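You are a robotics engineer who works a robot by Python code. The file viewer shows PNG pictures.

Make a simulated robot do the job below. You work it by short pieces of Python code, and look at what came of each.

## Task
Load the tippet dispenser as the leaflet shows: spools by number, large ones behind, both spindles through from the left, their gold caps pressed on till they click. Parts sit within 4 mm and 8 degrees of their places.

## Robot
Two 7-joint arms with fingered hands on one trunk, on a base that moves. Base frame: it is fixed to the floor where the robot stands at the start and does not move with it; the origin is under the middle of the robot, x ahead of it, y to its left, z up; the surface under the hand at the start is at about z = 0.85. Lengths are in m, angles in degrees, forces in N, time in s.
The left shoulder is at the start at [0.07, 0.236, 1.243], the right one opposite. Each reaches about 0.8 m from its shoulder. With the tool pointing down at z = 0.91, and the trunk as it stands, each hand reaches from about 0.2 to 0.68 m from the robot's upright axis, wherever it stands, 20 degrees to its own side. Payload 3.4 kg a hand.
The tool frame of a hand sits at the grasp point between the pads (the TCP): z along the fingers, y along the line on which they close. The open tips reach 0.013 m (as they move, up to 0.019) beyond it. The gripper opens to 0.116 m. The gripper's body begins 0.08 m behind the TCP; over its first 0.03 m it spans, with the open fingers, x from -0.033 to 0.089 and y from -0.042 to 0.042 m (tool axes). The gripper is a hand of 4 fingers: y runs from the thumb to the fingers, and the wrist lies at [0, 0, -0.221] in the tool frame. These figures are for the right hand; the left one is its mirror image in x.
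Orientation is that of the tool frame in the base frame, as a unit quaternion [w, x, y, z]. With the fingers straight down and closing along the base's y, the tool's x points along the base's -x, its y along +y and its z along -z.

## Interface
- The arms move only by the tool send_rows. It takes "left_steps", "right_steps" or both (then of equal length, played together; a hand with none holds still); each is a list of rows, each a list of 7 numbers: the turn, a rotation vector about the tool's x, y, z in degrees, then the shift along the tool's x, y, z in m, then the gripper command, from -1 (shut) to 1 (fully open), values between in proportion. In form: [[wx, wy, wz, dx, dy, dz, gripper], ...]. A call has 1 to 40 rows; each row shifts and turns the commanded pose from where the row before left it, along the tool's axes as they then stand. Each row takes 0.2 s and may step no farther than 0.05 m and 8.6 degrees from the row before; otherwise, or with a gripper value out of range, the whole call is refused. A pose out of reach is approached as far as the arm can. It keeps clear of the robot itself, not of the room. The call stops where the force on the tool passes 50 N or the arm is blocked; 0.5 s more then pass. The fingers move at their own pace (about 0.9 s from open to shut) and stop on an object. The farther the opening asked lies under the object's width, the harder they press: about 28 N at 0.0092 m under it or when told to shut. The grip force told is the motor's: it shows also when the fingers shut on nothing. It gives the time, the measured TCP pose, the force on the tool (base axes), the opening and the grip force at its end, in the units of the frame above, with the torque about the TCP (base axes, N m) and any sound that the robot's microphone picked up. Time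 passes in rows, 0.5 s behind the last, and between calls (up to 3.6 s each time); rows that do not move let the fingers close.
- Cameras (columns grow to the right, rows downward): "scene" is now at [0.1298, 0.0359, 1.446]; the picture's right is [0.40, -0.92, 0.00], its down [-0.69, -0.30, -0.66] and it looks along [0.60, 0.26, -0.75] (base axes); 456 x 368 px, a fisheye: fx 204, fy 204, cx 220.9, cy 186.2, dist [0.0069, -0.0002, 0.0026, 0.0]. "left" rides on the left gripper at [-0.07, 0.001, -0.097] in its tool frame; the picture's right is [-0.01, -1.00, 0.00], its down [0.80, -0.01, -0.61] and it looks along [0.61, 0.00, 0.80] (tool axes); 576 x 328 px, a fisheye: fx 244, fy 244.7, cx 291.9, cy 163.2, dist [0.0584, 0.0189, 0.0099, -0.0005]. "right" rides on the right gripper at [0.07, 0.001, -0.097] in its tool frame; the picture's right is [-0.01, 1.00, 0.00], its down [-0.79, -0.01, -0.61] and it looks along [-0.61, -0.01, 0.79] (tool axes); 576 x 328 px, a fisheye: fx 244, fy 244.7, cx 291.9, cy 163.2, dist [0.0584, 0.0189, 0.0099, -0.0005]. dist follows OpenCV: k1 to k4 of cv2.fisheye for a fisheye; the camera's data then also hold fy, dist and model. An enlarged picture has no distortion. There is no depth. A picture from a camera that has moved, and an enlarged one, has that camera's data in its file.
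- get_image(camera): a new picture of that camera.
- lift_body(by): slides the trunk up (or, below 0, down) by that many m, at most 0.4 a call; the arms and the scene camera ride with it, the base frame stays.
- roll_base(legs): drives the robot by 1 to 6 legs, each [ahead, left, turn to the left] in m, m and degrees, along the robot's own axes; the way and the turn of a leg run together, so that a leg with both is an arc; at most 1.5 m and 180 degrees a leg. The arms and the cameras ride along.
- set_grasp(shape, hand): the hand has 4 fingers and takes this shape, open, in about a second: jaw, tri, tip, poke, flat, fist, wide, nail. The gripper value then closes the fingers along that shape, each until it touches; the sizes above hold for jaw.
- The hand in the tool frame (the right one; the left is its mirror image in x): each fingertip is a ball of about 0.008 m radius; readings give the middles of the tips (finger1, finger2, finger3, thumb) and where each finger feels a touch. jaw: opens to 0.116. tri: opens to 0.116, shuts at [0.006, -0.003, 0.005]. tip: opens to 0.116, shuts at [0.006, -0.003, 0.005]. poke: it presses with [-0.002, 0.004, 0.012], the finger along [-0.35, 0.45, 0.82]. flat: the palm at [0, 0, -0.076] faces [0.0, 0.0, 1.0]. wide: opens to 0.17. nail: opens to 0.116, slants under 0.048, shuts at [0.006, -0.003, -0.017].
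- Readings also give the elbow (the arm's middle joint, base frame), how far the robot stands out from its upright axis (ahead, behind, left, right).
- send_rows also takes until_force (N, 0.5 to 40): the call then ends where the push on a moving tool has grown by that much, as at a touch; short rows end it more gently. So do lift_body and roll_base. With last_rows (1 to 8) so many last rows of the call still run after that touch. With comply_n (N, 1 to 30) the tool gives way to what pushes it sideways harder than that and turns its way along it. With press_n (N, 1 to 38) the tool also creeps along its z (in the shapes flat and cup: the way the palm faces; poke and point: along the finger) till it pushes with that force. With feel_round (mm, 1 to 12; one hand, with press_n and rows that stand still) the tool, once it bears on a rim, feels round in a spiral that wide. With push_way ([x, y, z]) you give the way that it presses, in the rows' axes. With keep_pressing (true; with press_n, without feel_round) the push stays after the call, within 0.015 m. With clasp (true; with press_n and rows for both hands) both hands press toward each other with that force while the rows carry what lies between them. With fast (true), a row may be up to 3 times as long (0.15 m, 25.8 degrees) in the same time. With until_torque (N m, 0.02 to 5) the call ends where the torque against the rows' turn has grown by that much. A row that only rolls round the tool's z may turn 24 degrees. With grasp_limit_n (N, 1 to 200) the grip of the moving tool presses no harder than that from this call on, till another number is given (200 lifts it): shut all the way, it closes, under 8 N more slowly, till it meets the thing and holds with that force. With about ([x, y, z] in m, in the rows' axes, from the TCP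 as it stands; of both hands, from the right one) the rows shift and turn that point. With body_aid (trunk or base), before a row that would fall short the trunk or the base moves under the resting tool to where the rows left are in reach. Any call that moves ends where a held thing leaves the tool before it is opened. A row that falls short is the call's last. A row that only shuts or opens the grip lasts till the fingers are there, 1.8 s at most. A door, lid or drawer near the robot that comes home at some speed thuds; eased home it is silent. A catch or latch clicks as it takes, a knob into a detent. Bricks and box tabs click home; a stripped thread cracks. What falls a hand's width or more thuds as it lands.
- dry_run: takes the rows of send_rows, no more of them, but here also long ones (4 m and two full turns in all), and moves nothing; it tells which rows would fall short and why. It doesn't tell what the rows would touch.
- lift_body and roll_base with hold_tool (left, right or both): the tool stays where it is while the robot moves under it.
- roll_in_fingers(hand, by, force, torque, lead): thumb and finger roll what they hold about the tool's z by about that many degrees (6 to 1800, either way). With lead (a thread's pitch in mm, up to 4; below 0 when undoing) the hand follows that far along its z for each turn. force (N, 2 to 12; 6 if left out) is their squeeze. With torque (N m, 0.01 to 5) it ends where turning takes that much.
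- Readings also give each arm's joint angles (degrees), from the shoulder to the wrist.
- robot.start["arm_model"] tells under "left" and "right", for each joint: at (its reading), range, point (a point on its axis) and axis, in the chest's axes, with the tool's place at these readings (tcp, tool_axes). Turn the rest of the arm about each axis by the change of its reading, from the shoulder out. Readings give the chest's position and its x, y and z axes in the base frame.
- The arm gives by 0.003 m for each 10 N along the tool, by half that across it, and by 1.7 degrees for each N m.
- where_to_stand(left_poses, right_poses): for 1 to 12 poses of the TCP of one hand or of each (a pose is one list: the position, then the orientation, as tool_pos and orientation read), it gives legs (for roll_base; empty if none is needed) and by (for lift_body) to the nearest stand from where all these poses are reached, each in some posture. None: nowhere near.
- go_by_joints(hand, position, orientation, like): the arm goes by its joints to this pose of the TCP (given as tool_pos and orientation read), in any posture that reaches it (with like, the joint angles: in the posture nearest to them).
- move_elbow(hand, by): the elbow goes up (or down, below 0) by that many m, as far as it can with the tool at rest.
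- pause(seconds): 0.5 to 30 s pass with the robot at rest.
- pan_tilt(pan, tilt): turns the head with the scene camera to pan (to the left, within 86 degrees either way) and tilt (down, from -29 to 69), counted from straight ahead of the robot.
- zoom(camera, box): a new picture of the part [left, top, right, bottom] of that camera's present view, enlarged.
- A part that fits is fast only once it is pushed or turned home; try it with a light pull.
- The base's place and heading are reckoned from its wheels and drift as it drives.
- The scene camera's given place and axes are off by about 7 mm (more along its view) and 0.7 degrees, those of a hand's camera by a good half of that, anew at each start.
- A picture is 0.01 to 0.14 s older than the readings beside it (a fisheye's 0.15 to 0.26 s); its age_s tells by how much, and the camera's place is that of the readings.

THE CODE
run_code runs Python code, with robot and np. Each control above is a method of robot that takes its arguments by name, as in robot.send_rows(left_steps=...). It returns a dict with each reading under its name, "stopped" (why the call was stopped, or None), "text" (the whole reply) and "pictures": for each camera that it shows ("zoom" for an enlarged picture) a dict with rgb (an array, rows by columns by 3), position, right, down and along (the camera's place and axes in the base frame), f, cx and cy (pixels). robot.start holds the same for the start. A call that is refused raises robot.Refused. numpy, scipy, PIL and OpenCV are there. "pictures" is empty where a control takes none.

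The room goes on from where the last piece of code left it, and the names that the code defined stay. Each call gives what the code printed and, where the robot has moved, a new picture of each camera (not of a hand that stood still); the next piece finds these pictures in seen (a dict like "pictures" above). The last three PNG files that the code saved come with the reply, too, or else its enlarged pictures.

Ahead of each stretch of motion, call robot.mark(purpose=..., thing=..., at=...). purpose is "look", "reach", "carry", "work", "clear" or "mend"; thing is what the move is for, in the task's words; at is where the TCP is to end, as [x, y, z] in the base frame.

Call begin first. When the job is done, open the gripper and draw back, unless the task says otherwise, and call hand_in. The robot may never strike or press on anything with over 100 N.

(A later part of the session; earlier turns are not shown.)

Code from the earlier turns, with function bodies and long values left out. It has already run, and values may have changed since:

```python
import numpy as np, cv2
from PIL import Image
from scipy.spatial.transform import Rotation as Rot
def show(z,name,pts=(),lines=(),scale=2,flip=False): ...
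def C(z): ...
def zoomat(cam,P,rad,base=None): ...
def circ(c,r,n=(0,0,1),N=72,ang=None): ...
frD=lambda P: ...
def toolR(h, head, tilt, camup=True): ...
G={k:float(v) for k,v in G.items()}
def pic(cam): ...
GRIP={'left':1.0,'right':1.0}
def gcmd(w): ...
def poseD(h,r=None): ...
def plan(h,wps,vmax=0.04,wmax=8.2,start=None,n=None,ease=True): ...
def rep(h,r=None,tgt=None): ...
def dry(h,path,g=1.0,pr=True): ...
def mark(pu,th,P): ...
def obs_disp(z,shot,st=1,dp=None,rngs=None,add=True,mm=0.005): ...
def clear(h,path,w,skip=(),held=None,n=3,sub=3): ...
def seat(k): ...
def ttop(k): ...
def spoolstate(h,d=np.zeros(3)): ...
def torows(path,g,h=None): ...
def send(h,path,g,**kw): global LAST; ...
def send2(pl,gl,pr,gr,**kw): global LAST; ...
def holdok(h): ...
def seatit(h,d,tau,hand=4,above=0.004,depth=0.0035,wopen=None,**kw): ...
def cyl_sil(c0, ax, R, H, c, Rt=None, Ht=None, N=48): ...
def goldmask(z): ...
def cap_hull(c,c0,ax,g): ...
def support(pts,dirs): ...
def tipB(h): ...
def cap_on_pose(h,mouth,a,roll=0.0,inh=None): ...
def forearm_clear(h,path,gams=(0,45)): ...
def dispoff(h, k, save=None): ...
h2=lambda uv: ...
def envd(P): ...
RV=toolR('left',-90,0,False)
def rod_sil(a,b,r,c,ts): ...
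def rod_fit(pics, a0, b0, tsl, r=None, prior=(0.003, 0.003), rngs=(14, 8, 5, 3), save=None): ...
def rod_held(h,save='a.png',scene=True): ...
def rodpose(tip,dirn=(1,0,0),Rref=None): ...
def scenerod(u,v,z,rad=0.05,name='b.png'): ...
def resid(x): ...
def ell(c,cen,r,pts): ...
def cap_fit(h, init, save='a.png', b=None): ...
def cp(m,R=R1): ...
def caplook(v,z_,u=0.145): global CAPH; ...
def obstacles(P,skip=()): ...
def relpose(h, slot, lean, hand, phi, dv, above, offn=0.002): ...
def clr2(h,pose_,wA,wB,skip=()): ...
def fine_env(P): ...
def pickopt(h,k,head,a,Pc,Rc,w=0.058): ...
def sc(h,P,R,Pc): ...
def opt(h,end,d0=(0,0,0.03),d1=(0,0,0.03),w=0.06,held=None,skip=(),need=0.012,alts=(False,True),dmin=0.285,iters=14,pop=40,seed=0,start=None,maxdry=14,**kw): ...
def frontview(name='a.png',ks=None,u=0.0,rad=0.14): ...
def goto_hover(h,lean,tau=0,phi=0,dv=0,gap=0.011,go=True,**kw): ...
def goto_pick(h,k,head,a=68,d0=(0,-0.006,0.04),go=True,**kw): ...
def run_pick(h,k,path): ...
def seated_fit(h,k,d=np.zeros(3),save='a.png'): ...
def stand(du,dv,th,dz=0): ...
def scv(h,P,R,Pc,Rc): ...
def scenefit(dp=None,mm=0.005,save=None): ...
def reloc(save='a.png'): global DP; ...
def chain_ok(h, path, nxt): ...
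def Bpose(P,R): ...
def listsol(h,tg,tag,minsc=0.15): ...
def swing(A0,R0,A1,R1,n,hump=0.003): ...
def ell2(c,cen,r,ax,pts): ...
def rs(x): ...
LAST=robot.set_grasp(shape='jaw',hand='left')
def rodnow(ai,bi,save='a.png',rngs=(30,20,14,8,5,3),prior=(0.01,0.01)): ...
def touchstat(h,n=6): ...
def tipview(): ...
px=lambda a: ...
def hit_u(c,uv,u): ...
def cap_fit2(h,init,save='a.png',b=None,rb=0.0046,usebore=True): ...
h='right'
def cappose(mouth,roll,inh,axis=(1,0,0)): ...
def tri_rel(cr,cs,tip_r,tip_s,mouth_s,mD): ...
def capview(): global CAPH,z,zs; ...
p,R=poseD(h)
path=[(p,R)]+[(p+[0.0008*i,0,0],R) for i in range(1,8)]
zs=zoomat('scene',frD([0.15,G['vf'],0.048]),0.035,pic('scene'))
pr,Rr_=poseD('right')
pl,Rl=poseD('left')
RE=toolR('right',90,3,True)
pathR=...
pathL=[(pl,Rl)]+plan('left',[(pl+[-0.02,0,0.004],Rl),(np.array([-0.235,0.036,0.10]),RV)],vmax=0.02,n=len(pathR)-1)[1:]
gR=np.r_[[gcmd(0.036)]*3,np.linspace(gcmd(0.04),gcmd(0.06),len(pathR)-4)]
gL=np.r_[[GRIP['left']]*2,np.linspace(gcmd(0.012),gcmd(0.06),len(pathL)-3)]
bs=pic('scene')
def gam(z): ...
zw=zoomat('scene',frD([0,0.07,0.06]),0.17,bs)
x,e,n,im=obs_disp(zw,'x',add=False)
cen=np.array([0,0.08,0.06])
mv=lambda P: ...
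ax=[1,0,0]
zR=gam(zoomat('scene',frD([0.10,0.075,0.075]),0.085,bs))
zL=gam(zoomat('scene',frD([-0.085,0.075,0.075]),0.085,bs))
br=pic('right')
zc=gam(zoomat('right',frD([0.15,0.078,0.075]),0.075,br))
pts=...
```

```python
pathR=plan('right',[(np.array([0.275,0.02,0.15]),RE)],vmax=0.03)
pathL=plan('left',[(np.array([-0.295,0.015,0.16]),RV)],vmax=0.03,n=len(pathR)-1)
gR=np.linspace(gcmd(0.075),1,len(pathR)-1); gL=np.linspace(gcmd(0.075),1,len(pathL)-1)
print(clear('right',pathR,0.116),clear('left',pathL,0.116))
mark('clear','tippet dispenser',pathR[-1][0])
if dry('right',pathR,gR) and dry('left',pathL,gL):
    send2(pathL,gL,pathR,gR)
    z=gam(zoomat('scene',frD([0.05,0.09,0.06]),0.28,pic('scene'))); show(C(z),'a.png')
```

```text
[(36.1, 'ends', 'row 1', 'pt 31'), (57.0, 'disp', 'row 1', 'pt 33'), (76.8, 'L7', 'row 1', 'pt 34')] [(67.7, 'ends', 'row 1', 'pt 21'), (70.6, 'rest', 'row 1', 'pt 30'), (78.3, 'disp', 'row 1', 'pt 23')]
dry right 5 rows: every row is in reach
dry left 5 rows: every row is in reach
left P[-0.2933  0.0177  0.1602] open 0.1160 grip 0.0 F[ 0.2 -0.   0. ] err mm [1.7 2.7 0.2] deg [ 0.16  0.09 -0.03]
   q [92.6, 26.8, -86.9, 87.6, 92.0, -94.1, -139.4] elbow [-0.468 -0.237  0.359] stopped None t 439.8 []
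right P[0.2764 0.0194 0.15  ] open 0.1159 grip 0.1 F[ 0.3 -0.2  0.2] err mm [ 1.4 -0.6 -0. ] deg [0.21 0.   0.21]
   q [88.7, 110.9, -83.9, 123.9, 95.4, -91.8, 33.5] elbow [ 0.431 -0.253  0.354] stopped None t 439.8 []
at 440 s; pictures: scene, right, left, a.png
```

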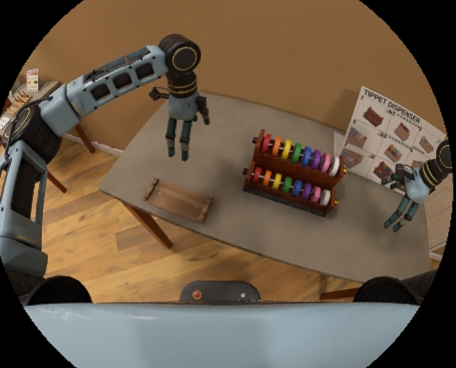

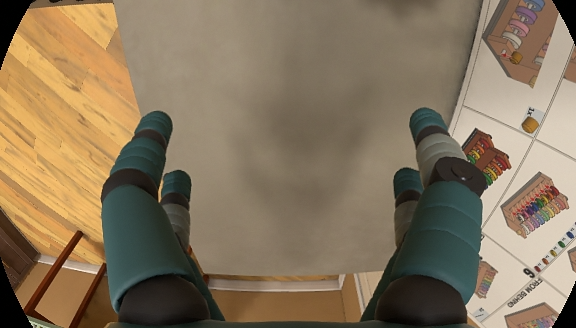

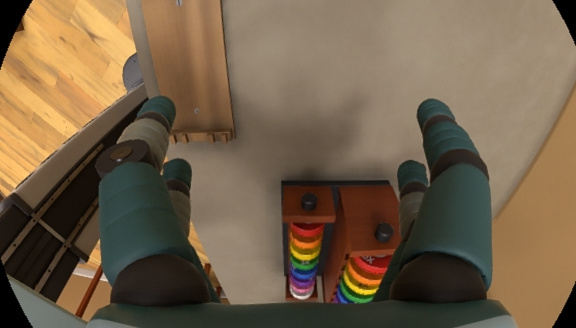

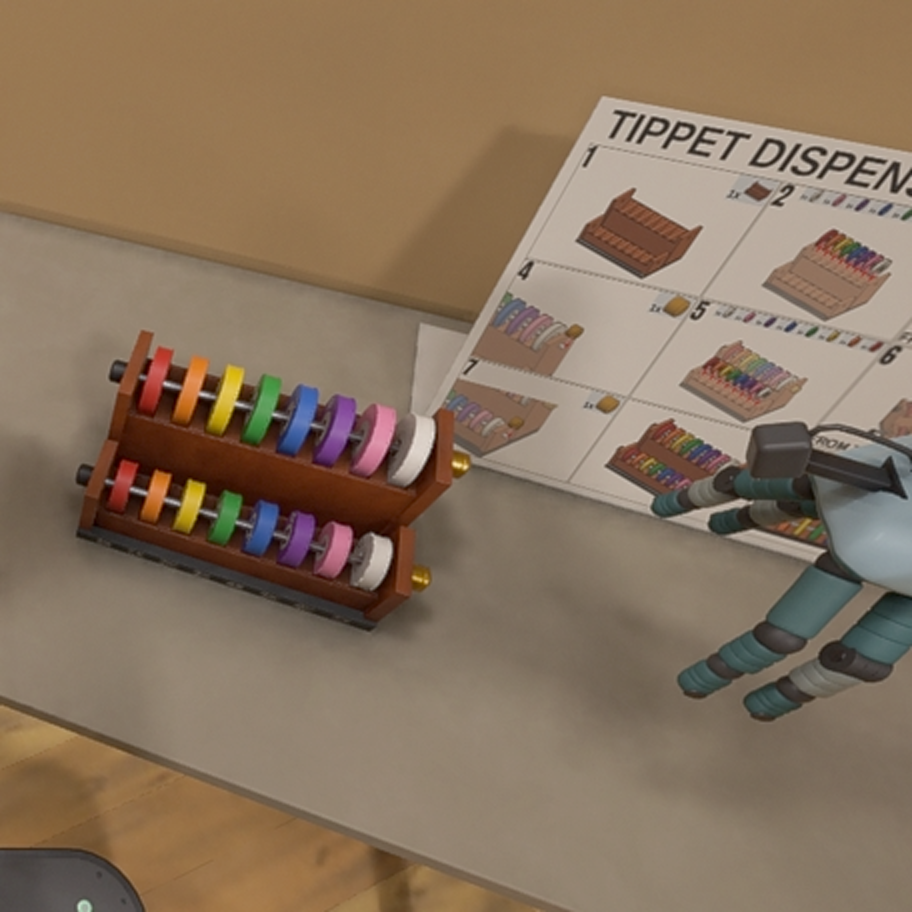

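Request:
hand_in()

```text
Handed in.
```

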